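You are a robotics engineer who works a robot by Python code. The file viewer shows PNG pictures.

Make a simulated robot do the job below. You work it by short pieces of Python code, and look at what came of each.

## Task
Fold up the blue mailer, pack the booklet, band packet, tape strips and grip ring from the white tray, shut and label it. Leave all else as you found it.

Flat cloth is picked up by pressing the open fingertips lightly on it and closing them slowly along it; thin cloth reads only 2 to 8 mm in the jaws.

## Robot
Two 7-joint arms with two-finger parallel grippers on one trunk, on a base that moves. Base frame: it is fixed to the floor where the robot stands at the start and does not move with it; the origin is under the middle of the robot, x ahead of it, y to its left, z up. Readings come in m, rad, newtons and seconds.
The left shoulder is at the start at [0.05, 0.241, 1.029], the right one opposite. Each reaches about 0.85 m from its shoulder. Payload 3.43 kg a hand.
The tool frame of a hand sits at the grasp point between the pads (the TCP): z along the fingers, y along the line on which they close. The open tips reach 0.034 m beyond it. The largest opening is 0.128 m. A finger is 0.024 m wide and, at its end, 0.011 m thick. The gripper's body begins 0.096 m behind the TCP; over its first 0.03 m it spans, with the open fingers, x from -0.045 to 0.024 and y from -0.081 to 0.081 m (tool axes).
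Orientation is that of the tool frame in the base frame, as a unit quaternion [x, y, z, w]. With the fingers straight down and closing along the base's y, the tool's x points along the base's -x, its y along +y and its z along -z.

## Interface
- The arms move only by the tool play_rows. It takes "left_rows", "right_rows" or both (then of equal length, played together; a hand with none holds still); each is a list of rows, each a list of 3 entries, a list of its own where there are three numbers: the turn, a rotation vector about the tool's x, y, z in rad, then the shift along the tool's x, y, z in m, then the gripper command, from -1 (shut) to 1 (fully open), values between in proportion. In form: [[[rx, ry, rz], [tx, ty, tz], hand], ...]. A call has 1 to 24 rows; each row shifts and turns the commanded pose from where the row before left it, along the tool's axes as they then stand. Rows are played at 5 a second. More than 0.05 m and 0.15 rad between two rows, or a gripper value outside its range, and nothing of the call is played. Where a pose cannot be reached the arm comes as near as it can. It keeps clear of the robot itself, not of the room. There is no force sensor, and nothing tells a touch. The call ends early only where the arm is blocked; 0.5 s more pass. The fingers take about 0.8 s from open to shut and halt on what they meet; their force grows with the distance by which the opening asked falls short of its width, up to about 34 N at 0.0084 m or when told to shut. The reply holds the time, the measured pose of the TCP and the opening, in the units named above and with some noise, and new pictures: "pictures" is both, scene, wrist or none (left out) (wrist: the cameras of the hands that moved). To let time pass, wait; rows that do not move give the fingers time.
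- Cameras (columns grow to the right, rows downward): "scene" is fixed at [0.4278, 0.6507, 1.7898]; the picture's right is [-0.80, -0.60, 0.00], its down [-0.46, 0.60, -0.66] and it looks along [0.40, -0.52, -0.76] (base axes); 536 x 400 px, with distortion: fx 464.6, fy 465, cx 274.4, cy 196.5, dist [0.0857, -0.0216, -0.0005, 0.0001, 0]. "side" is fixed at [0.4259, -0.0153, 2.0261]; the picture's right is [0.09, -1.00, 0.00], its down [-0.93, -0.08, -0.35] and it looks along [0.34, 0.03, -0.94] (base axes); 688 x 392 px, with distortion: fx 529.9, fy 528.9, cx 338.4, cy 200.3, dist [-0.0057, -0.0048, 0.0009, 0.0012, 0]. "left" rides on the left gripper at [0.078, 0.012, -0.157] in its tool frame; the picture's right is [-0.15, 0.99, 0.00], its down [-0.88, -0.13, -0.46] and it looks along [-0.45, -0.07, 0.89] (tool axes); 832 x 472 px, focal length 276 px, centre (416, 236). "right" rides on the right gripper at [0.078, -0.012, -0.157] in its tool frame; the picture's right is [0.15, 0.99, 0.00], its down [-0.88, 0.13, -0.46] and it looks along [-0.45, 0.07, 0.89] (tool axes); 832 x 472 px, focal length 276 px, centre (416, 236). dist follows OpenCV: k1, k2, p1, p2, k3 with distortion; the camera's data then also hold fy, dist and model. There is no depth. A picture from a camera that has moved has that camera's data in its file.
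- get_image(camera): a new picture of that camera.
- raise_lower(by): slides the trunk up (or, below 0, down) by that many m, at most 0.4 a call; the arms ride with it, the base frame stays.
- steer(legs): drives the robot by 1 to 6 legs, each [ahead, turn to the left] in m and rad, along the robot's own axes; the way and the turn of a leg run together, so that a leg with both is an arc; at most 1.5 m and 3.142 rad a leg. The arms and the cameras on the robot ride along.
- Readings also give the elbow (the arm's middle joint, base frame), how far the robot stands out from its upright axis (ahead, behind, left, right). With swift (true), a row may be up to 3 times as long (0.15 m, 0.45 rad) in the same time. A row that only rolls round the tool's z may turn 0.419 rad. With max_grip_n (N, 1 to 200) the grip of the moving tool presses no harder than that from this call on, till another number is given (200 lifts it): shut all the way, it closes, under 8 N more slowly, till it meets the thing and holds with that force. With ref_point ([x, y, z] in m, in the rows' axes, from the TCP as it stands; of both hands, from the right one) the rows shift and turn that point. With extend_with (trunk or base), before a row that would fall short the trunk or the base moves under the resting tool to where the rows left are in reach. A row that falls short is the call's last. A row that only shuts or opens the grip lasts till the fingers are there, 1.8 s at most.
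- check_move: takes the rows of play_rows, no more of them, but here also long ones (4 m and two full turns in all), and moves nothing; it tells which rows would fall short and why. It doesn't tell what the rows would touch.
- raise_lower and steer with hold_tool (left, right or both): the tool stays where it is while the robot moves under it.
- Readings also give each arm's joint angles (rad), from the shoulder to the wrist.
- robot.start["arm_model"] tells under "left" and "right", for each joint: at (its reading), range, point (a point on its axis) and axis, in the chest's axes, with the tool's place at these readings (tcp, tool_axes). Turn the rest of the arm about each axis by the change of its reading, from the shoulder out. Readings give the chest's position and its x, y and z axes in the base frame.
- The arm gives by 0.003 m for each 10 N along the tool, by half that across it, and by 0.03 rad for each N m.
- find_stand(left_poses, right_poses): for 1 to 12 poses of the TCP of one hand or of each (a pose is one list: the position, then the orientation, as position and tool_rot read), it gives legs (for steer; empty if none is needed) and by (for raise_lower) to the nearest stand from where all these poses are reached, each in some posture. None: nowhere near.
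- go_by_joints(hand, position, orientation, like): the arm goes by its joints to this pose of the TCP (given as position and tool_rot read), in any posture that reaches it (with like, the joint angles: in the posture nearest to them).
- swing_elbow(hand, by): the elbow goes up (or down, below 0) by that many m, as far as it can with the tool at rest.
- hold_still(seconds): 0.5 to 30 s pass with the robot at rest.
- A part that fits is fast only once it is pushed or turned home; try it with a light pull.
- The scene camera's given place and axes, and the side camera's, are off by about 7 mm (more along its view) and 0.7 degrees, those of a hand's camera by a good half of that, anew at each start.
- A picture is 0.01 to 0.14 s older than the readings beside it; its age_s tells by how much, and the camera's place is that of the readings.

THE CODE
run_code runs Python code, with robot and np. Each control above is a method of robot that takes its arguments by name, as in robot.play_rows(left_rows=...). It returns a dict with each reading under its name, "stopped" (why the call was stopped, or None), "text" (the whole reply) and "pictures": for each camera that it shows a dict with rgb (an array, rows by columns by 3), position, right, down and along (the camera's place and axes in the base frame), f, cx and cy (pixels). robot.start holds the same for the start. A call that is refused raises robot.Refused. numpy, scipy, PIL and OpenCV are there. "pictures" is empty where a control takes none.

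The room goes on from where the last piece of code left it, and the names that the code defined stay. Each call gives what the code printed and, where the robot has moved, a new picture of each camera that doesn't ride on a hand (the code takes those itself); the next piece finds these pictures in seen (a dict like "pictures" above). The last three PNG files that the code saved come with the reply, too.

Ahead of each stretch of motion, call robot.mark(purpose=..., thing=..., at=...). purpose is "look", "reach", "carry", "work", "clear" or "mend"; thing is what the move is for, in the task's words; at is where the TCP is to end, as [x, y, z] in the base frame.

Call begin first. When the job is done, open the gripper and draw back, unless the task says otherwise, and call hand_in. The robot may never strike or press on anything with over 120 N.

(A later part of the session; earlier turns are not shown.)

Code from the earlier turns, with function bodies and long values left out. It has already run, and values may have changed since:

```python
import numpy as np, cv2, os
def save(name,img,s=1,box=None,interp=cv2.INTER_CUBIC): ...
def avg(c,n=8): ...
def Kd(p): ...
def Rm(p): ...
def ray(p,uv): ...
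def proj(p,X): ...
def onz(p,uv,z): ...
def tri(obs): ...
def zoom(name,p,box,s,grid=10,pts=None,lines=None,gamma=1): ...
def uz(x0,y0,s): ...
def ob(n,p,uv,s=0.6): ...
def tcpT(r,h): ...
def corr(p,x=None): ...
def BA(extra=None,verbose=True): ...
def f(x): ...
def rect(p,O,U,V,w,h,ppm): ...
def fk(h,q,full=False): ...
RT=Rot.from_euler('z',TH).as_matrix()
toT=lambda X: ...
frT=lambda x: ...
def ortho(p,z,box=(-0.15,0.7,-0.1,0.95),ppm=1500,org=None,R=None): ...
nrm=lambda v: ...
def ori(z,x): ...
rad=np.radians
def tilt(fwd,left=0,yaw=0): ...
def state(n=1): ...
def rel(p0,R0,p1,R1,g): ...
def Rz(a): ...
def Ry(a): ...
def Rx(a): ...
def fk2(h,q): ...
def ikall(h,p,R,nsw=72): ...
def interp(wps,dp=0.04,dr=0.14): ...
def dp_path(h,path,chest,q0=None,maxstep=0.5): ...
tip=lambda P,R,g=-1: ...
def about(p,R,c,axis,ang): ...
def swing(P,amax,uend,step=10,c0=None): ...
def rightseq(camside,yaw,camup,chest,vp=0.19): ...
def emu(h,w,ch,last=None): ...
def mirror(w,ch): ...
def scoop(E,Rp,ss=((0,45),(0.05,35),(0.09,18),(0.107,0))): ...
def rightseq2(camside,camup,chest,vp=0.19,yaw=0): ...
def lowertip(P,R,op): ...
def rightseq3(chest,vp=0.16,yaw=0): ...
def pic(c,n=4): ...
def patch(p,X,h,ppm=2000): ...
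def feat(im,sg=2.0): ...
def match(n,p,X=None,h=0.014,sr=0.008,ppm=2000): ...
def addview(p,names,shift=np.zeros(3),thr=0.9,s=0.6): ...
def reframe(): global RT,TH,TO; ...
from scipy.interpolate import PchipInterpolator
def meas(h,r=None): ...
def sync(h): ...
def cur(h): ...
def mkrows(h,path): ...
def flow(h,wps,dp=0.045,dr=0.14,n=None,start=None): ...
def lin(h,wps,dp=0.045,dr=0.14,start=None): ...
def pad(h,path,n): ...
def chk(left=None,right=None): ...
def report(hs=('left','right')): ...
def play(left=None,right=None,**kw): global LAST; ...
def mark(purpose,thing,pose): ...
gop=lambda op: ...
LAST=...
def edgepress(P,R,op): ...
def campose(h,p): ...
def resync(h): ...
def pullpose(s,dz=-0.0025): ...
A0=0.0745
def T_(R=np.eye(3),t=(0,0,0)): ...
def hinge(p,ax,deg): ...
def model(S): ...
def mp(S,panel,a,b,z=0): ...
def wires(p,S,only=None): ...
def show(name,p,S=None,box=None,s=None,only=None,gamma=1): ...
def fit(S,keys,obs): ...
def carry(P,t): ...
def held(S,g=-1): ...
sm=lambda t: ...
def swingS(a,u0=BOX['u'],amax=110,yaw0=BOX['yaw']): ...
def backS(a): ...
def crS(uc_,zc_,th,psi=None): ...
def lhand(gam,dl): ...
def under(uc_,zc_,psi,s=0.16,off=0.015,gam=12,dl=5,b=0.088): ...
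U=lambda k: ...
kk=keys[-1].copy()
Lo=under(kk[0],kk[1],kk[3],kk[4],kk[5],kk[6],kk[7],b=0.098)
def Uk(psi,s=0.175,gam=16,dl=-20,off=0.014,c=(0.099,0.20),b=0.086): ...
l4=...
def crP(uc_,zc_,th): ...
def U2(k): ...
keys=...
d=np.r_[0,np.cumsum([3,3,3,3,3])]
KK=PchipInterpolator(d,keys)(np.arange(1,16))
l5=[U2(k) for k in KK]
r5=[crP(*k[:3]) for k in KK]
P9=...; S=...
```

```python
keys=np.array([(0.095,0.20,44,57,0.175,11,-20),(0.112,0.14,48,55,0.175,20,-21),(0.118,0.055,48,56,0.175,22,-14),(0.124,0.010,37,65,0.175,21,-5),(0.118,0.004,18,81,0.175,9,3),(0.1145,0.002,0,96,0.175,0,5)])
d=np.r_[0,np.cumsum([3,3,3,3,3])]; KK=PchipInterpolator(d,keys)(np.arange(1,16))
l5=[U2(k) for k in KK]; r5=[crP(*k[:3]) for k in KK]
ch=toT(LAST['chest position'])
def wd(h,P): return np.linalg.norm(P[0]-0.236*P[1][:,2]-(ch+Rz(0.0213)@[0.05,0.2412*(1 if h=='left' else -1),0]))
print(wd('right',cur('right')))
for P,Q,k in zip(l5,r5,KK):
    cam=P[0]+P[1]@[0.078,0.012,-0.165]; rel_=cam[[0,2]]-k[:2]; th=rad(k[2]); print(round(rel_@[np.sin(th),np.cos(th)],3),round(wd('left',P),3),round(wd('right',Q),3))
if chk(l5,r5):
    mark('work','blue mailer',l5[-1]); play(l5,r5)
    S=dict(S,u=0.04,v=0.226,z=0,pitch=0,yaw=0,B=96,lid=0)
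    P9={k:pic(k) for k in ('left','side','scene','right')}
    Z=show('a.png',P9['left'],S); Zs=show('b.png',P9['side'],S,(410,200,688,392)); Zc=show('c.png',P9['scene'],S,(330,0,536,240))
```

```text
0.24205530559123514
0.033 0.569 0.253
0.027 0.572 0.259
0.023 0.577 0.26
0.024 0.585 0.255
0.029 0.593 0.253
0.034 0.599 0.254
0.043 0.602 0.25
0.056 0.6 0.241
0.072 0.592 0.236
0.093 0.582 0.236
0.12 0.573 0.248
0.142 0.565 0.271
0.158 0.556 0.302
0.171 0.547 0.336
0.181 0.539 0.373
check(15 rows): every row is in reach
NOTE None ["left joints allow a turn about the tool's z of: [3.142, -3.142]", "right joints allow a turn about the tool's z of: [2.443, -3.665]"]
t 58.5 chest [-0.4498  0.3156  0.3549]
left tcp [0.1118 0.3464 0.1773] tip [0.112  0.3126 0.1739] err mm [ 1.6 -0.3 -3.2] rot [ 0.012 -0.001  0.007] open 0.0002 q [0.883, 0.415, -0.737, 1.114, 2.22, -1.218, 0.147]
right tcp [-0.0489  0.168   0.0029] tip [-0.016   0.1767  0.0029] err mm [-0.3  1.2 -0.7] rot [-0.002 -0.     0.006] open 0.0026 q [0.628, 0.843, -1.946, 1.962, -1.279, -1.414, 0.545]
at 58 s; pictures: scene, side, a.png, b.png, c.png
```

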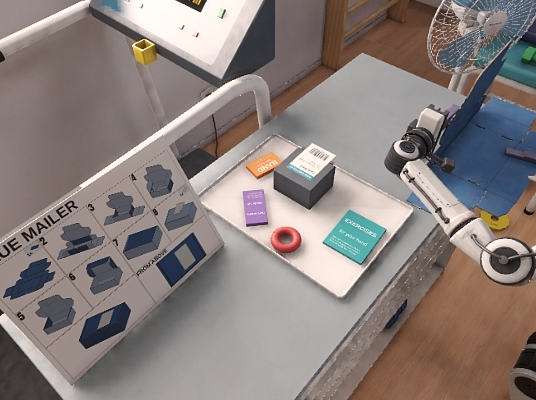

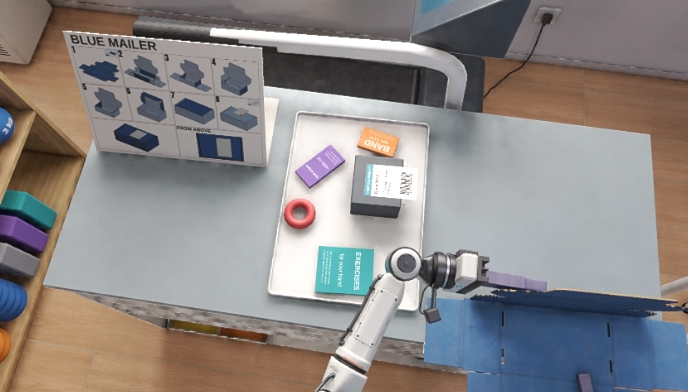

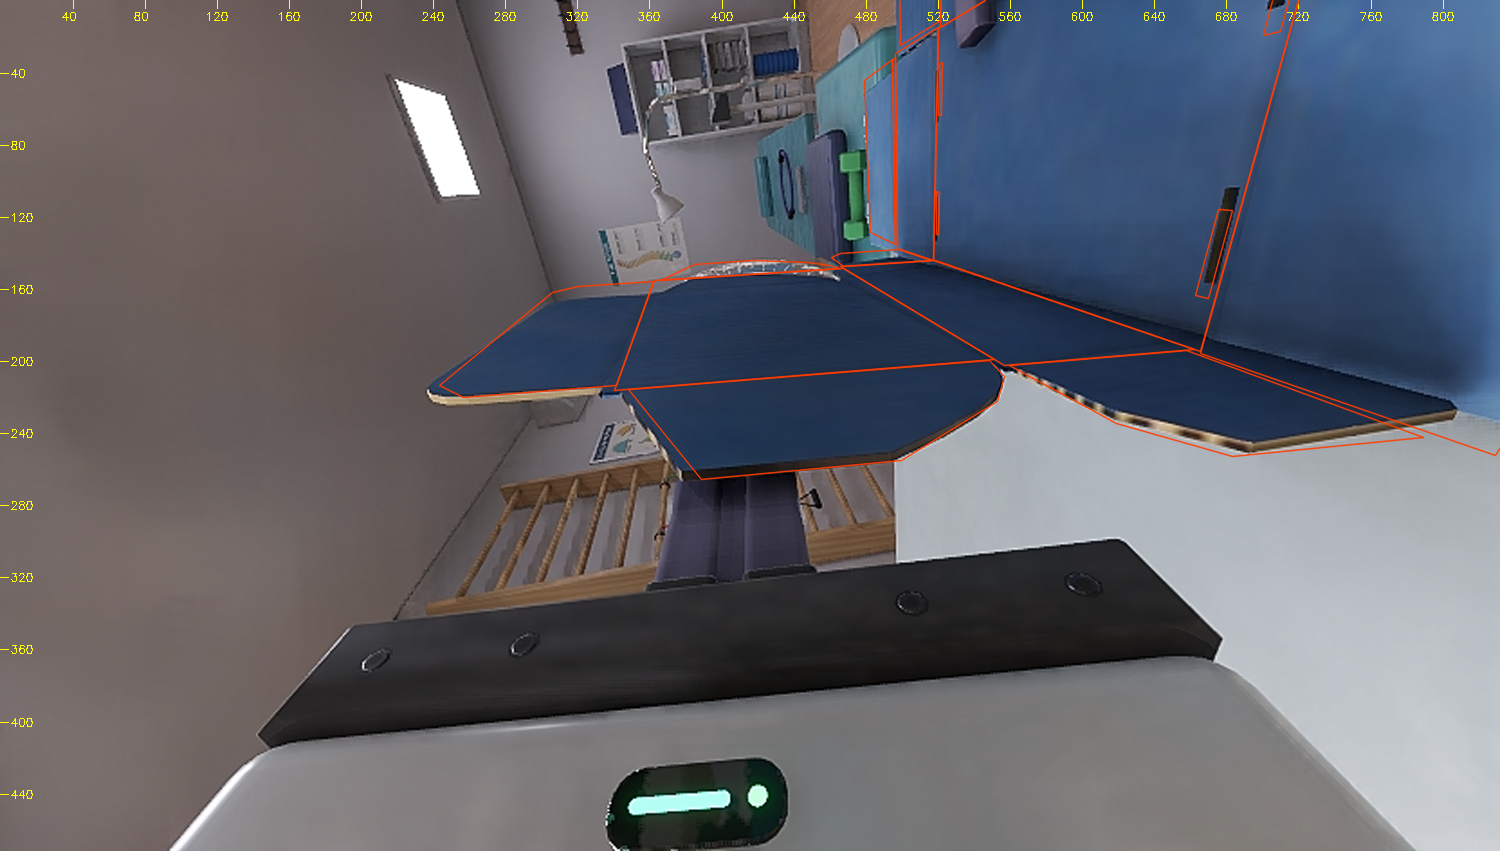

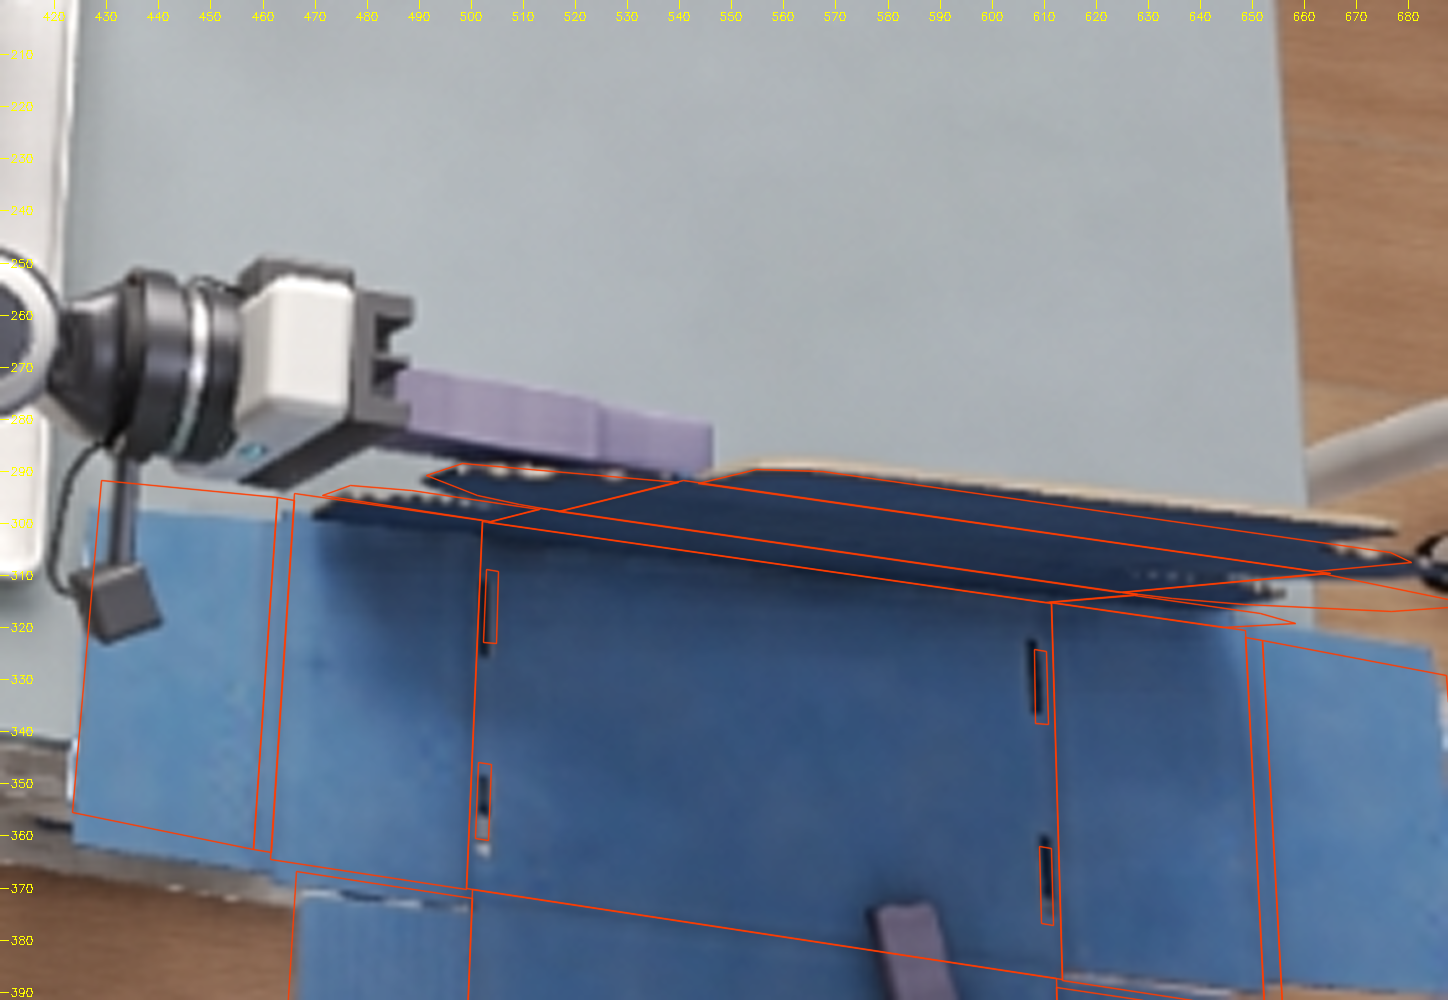

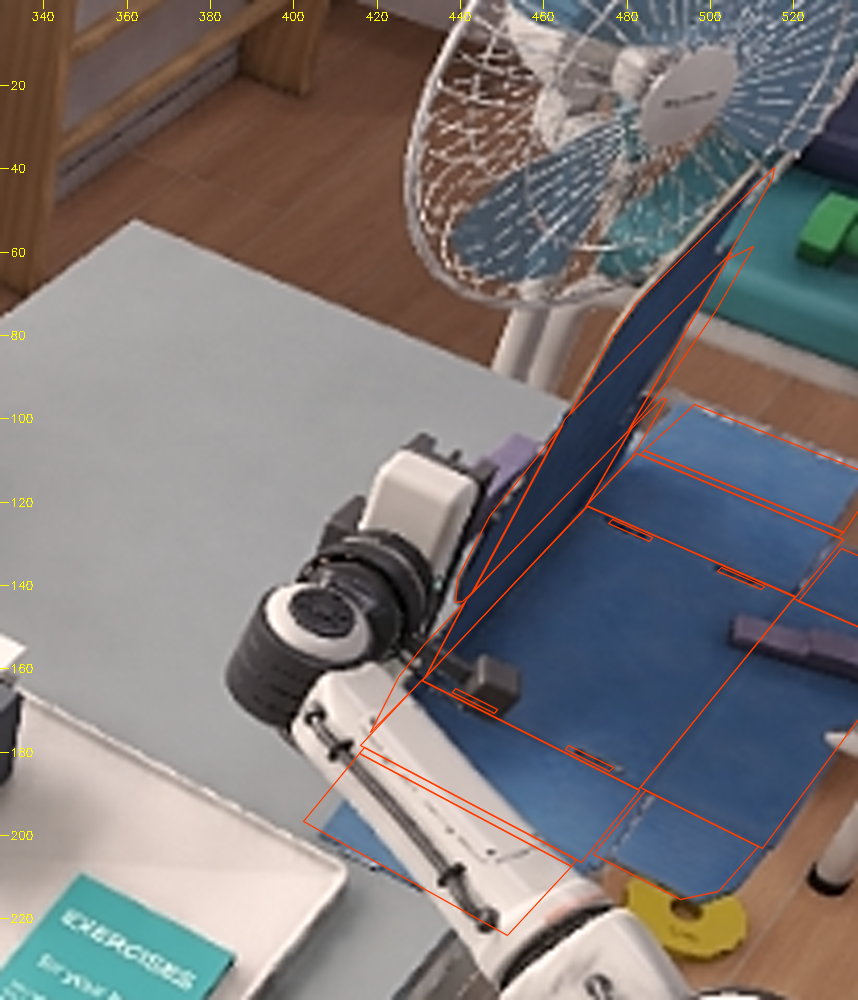

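```python
sd_,sc_,lf_=P9['side'],P9['scene'],P9['left']
ob_=[(sd_,Zs(1034,677),'base',.0395,-.112),(sd_,Zs(483,814),'base',-.0395,.112),(sd_,Zs(1047,875),'base',-.0395,-.112),(sd_,Zs(89,510),'iL',.0685,.2765),(sd_,Zs(72,843),'iL',-.0685,.2765),(sd_,Zs(1430,650),'iR',.0685,-.2765),
(sc_,Zc(319,837),'iL',.0685,.2765),(lf_,Z(1221,233),'base',.0395,.112),(lf_,Z(683,473),'wL',.265,.175),(lf_,Z(1006,369),'lid',.1512,.108),(lf_,Z(895,457),'wL',.214,.175),(lf_,Z(1250,446),'eBL',.132,.185),(lf_,Z(602,394),'lid',.2957,.108),(lf_,Z(430,393),'flap',.3657,.088)]
S=fit(dict(S),['u','v','yaw','B','lid','wL','eBL','flap'],ob_)
UCR=S['u']+A0+0.088*np.sin(-rad(S['yaw']))
def Uk(psi,s=0.175,gam=0,dl=5,off=0.014,b=0.086): return under(UCR,0.001,psi,s,off,gam,dl,b)
l6=[Uk(90),Uk(85),Uk(80)]
if chk(l6):
    mark('clear','blue mailer',l6[-1]); play(l6)
    P9={k:pic(k) for k in ('left','side','scene','right')}
    S2=dict(S,B=80)
    Z=show('a.png',P9['left'],S2); Zs=show('b.png',P9['side'],S2,(410,200,688,392)); Zc=show('c.png',P9['scene'],S2,(330,0,536,240))
```

```text
{'u': 0.0382, 'v': 0.2267, 'yaw': 2.5974, 'B': 90.7111, 'lid': 5.6762, 'wL': 1.0497, 'eBL': -0.6564, 'flap': -1.1438} res [0.1 0.9 0.4 0.5 1.3 0.8 0.4 1.8 8.3 4.2 5.6 1.2 5.3 3.3]
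check(3 rows): every row is in reach
NOTE None ["left joints allow a turn about the tool's z of: [2.967, -3.142]"]
t 59.5 chest [-0.4498  0.3155  0.3549]
left tcp [0.1531 0.3485 0.172 ] tip [0.153  0.3147 0.1689] err mm [ 0.2  1.7 -1.9] rot [ 0.003  0.002 -0.004] open 0.0002 q [1.019, 0.274, -0.728, 0.745, 2.218, -1.36, 0.014]
at 59 s; pictures: scene, side, a.png, b.png, c.png
```

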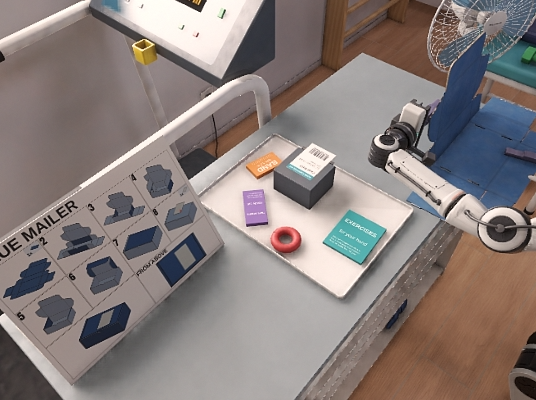

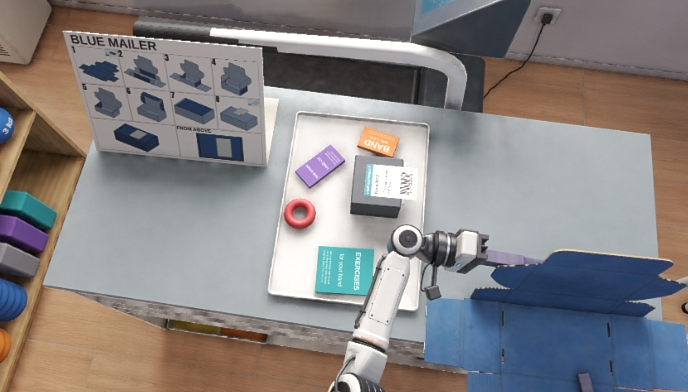

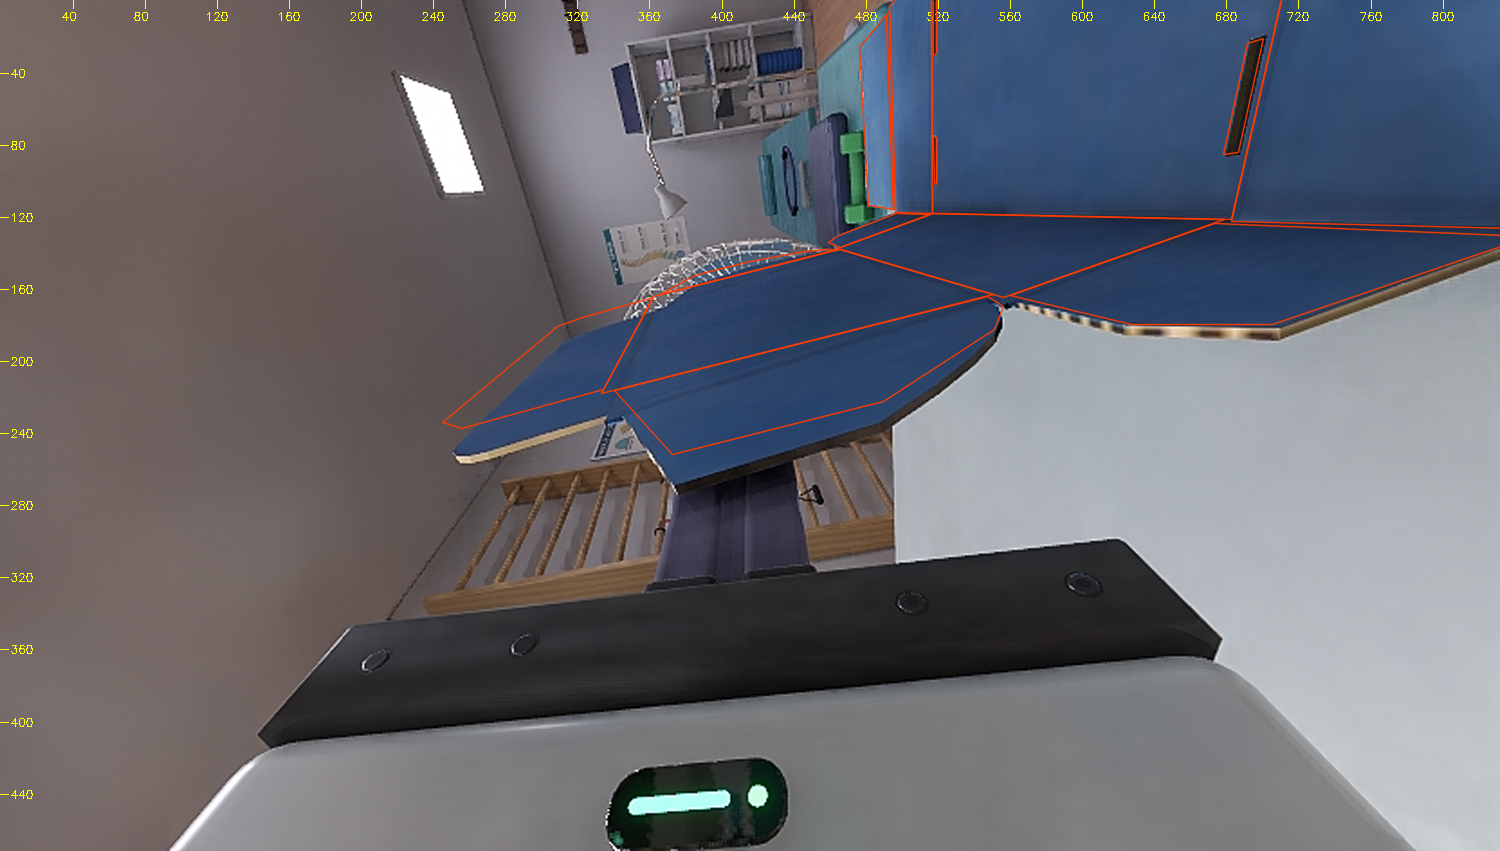

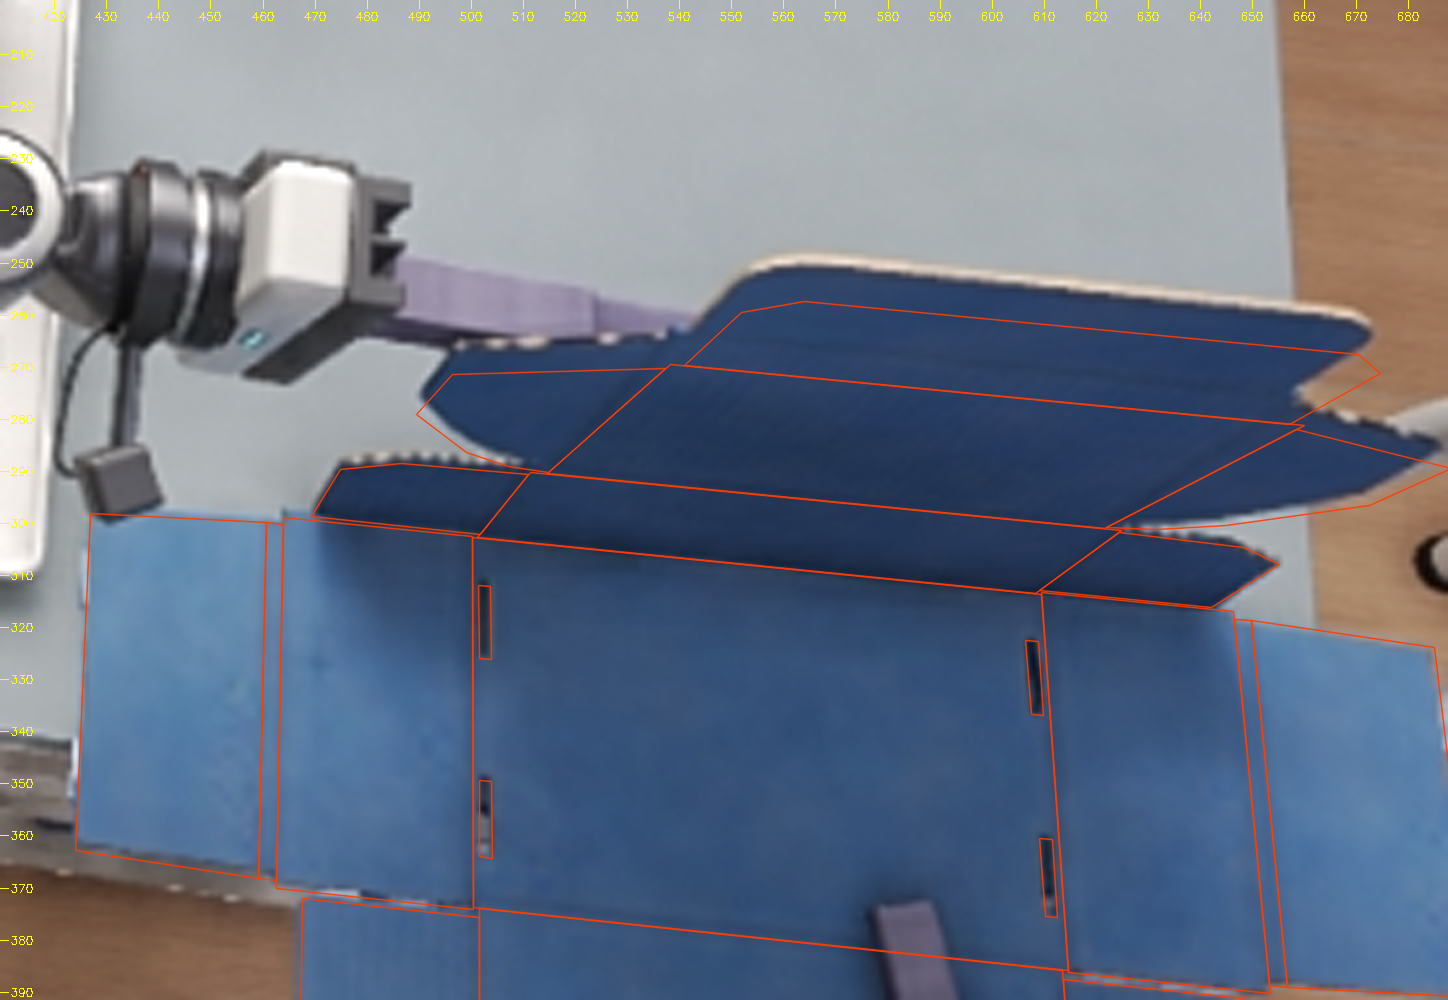

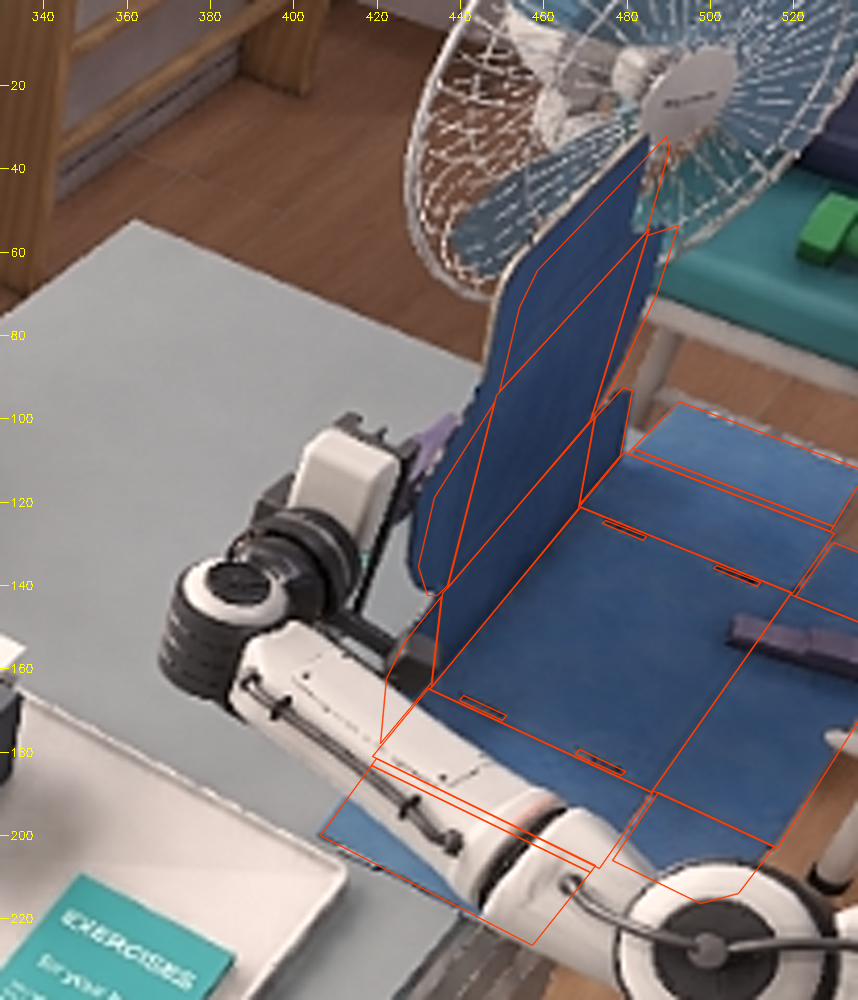

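```python
Pa=lf_; Pb=P9['left']
Za=show('a.png',Pa,None,(225,120,570,290),gamma=0.7); Zb=show('b.png',Pb,None,(225,110,570,290),gamma=0.7)
zoom('c.png',np.vstack([Pa['rgb'][80:270,540:832],Pb['rgb'][10:200,540:832]]),(0,0,292,380),3,20,gamma=0.7)
```

```text
at 59 s; pictures: a.png, b.png, c.png
```

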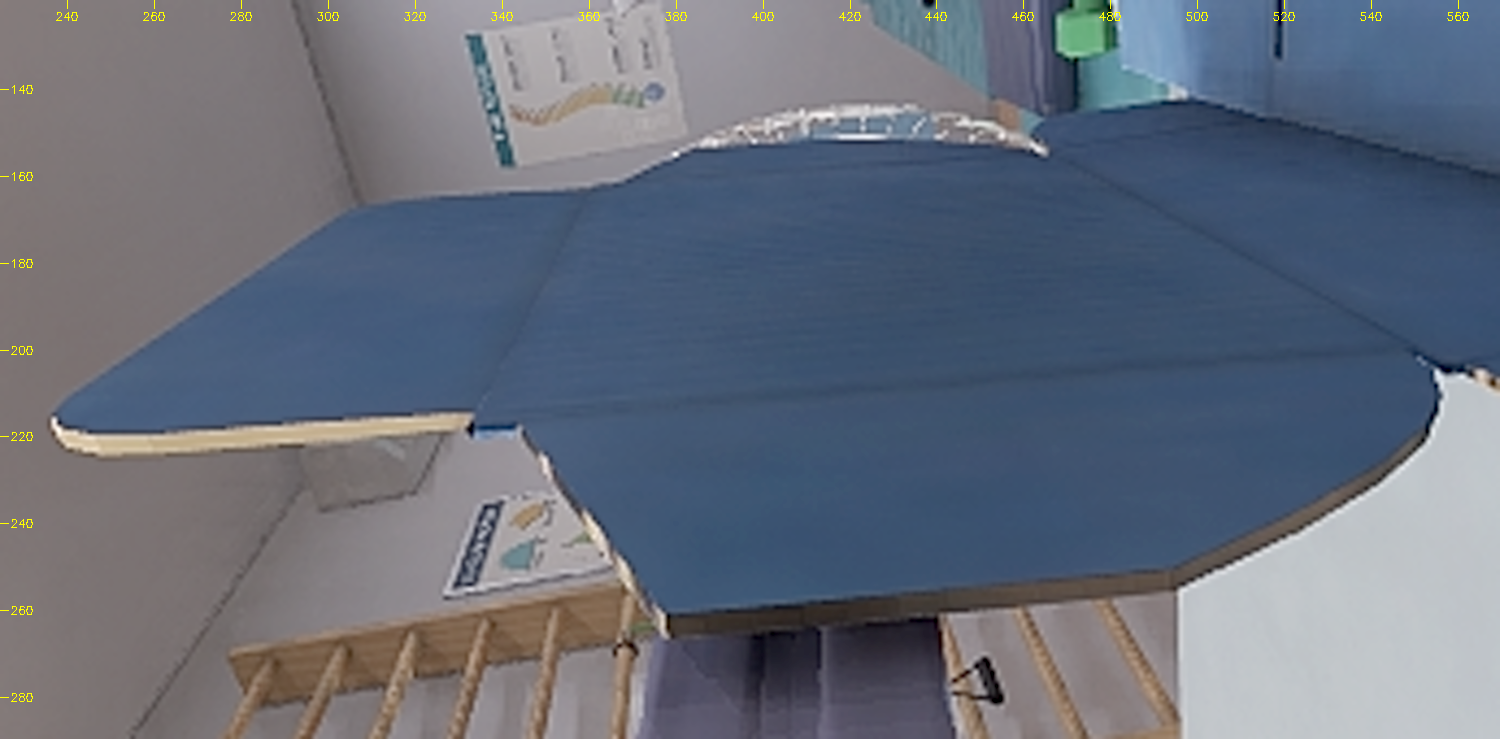

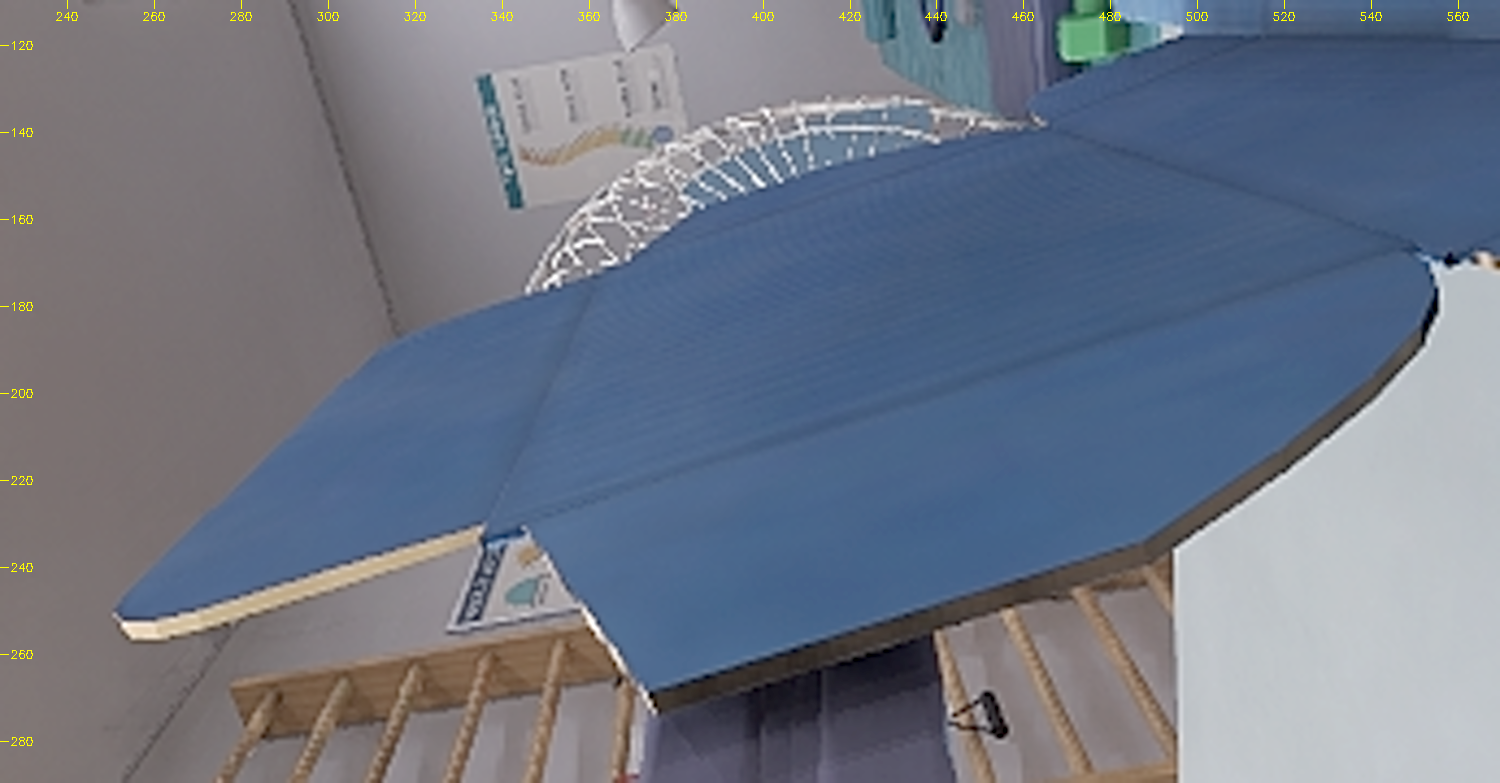

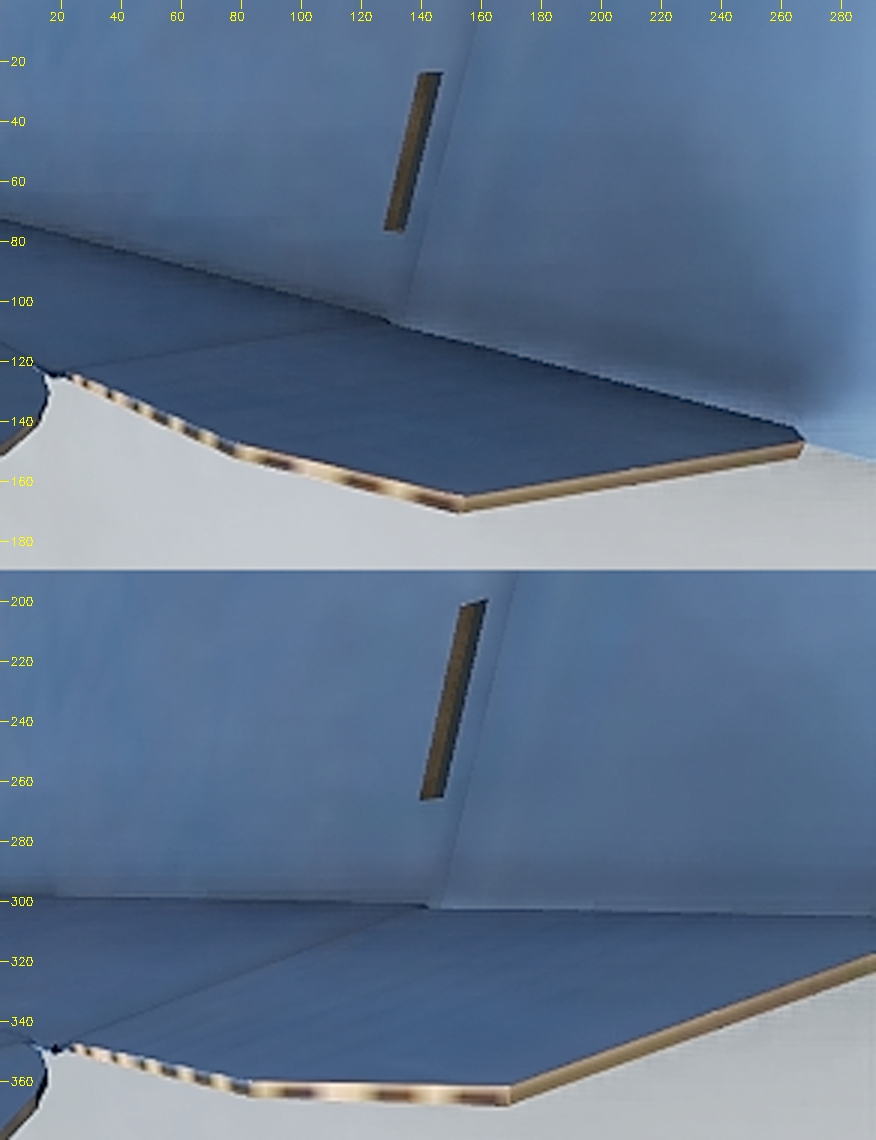

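```python
def onplane(p,uv,S,axis,val):
    "pixel -> point in the box frame on the plane coordinate[axis]=val (z from the table)"
    pc=corr(p); Q=Rz(rad(S['yaw'])); o=Q.T@(toT(pc['position'])-[S['u'],S['v'],0]); v=Q.T@RT.T@ray(pc,uv); return o+v*(val-o[axis])/v[axis]
ca=lambda X,Y:(540+(X+.5)/3-.5,80+(Y+.5)/3-.5); cb=lambda X,Y:(540+(X+.5)/3-.5,10+(Y+.5)/3-.5-190)
for p,pts_ in ((Pa,[(ca(388,320),.1148),(ca(50,372),.1148),(Za(1412,350),.108),(Za(520,416),.108),(Za(470,412),.103),(Za(100,432),.103),(Za(1172,570),.175),(Za(667,613),.175),(ca(460,497),.185),(ca(800,440),.185)]),
               (Pb,[(cb(425,906),.1148),(cb(55,1043),.1148),(Zb(1410,247),.108),(Zb(525,524),.108),(Zb(483,524),.103),(Zb(160,620),.103),(Zb(1145,542),.175),(Zb(650,691),.175),(cb(510,1086),.185),(cb(870,956),.185)])):
    X=np.array([onplane(p,uv,S,1,b) for uv,b in pts_]); print(X[:,[0,2]].T)
    for i in range(0,10,2):
        d_=X[i+1]-X[i]; print('  angle',np.degrees(np.arctan2(d_[2],d_[0])).round(1),'len',np.linalg.norm(d_).round(4))
```

```text
[[0.075  0.0727 0.0721 0.0569 0.0565 0.0494 0.0637 0.058  0.0733 0.0746]
 [0.0018 0.0799 0.0809 0.218  0.2262 0.2795 0.1436 0.1944 0.0597 0.0073]]
  angle 91.7 len 0.0781
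  angle 96.3 len 0.1379
  angle 97.5 len 0.0538
  angle 96.4 len 0.0511
  angle -88.6 len 0.0523
[[ 0.075   0.0896  0.0899  0.1084  0.1091  0.1154  0.0968  0.1034  0.0865  0.0776]
 [-0.0004  0.0756  0.0777  0.2153  0.2228  0.2759  0.1406  0.1916  0.0557  0.0112]]
  angle 79.1 len 0.0774
  angle 82.3 len 0.1389
  angle 83.2 len 0.0535
  angle 82.6 len 0.0514
  angle -101.3 len 0.0454
at 59 s; pictures: none, as the robot has not moved
```

```python
def boxpt(S,a,b,z): return np.array([S['u'],S['v'],0])+Rz(rad(S['yaw']))@[a,b,z]
def behind(psi,s,dl,gap=0,b=0.092):
    ps=rad(psi); off=0.012*abs(np.sin(ps))+0.011*abs(np.cos(ps))+0.0013+gap
    return tip(boxpt(S,A0+s*np.cos(ps)+off*np.sin(ps),b,0.0013+s*np.sin(ps)-off*np.cos(ps)),lhand(0,dl))
l7=[behind(84,0.15,8),behind(88,0.12,12),behind(91,0.09,16),behind(95,0.066,18)]+[behind(a,0.062,18) for a in (105,116,126,133,135,135,135,128,118,108,98,90,84)]
if chk(l7):
    mark('work','blue mailer',l7[-1]); play(l7[:11])
    Pm_={k:pic(k,2) for k in ('left','side','scene','right')}
    S2=dict(S,B=135,lid=5)
    Z=show('a.png',Pm_['left'],S2); Zs=show('b.png',Pm_['right'],S2); Zc=show('c.png',Pm_['scene'],S2,(330,0,536,240))
```

```text
check(17 rows): every row is in reach
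NOTE None ["left joints allow a turn about the tool's z of: [3.142, -3.142]"]
t 62.1 chest [-0.4498  0.3156  0.3549]
left tcp [0.0776 0.3544 0.066 ] tip [0.0777 0.3222 0.0553] err mm [ 0.5  1.6 -2.1] rot [ 0.006 -0.003  0.003] open 0.0002 q [0.784, 0.483, -0.86, 1.189, 2.084, -1.134, 0.11]
at 62 s; pictures: scene, side, a.png, b.png, c.png
```

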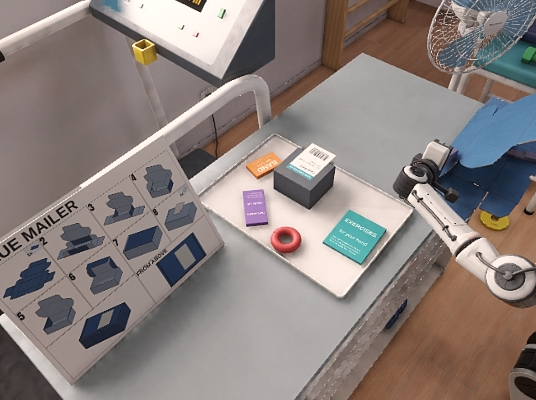

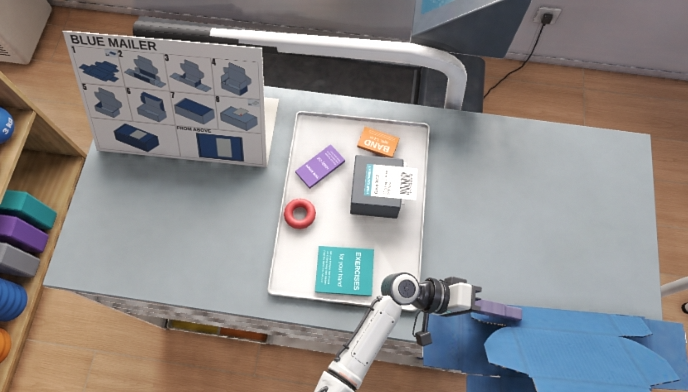

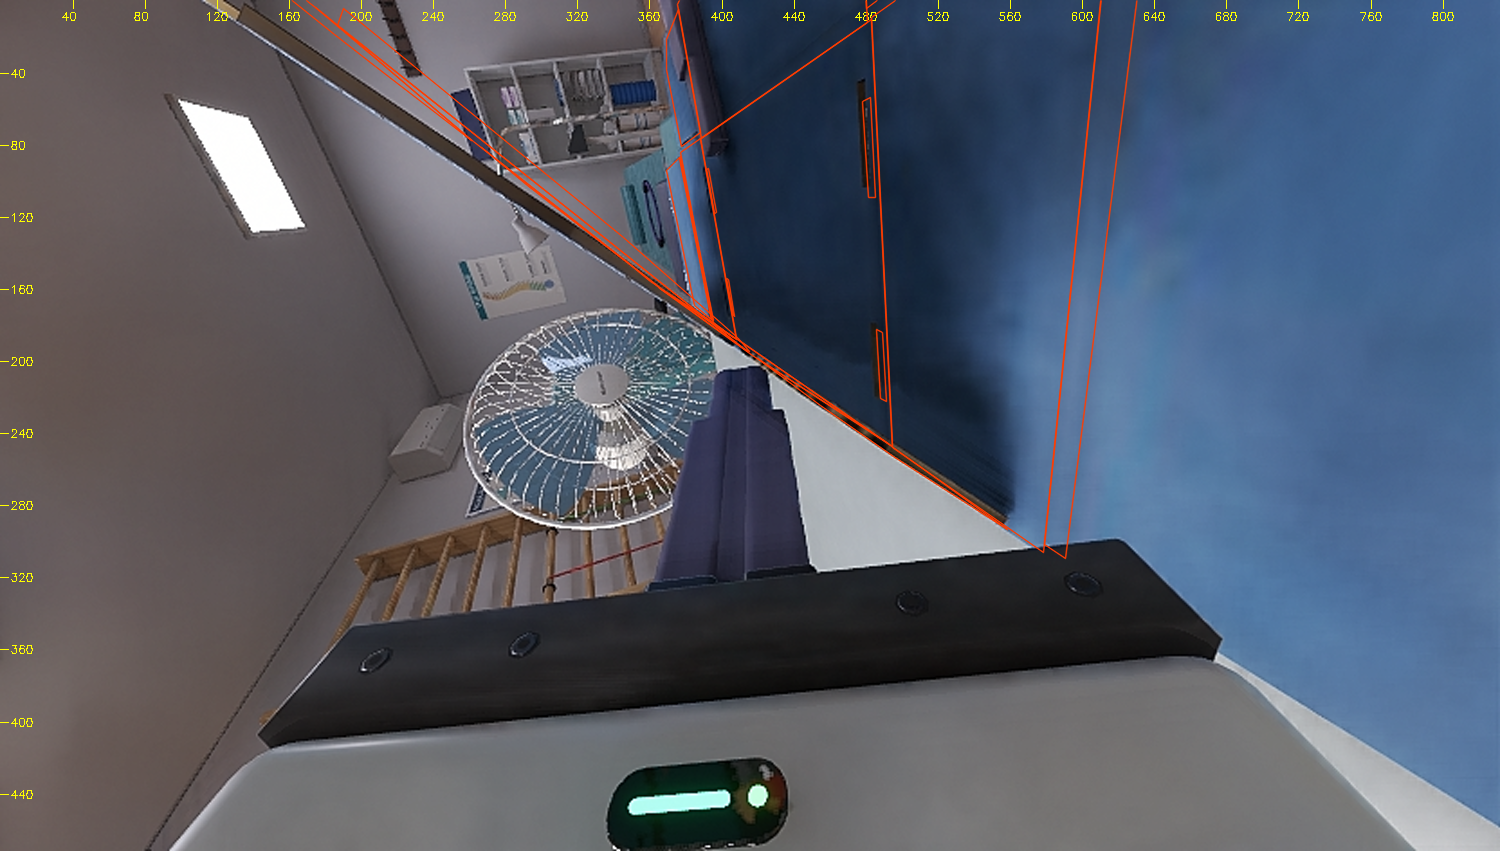

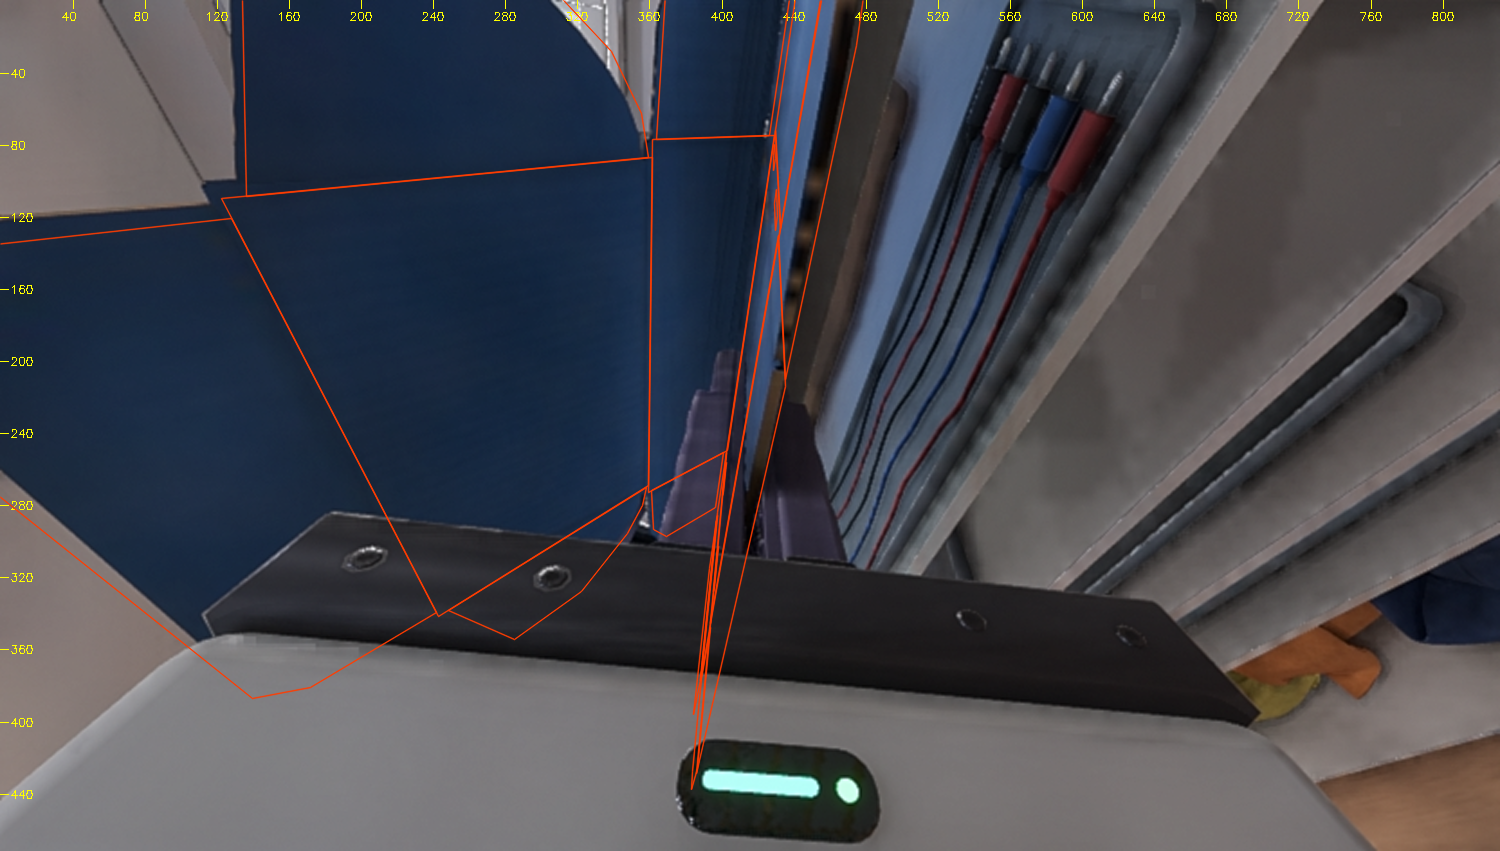

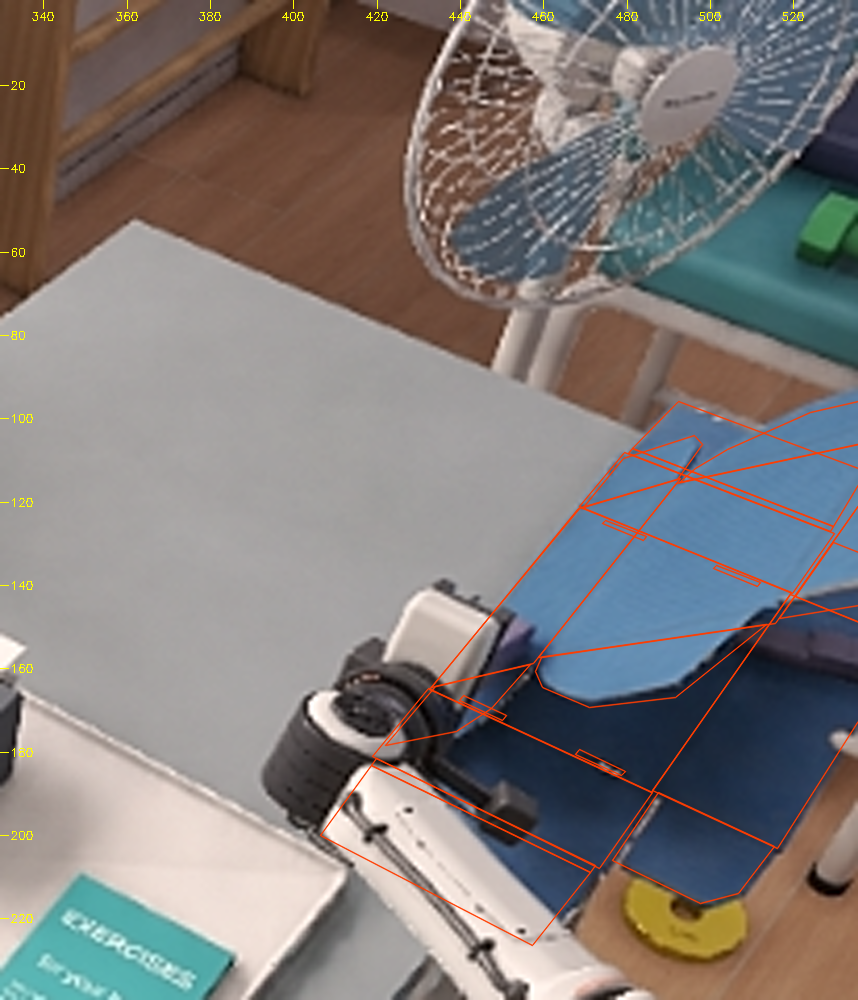

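```python
play(l7[11:15])
Pm_={k:pic(k,2) for k in ('left','side','scene','right')}
S2=dict(S,B=98,lid=2)
Z=show('a.png',Pm_['left'],S2); Zs=show('b.png',Pm_['side'],S2,(410,200,688,392)); Zc=show('c.png',Pm_['scene'],S2,(330,0,536,240))
```

```text
NOTE None ["left joints allow a turn about the tool's z of: [2.967, -3.142]"]
t 63.3 chest [-0.4498  0.3156  0.3549]
left tcp [0.1147 0.3545 0.0752] tip [0.1146 0.3223 0.0645] err mm [ 0.3 -0.  -0.1] rot [ 0.006  0.    -0.002] open 0.0002 q [0.892, 0.382, -0.848, 0.949, 2.091, -1.236, 0.047]
at 63 s; pictures: scene, side, a.png, b.png, c.png
```

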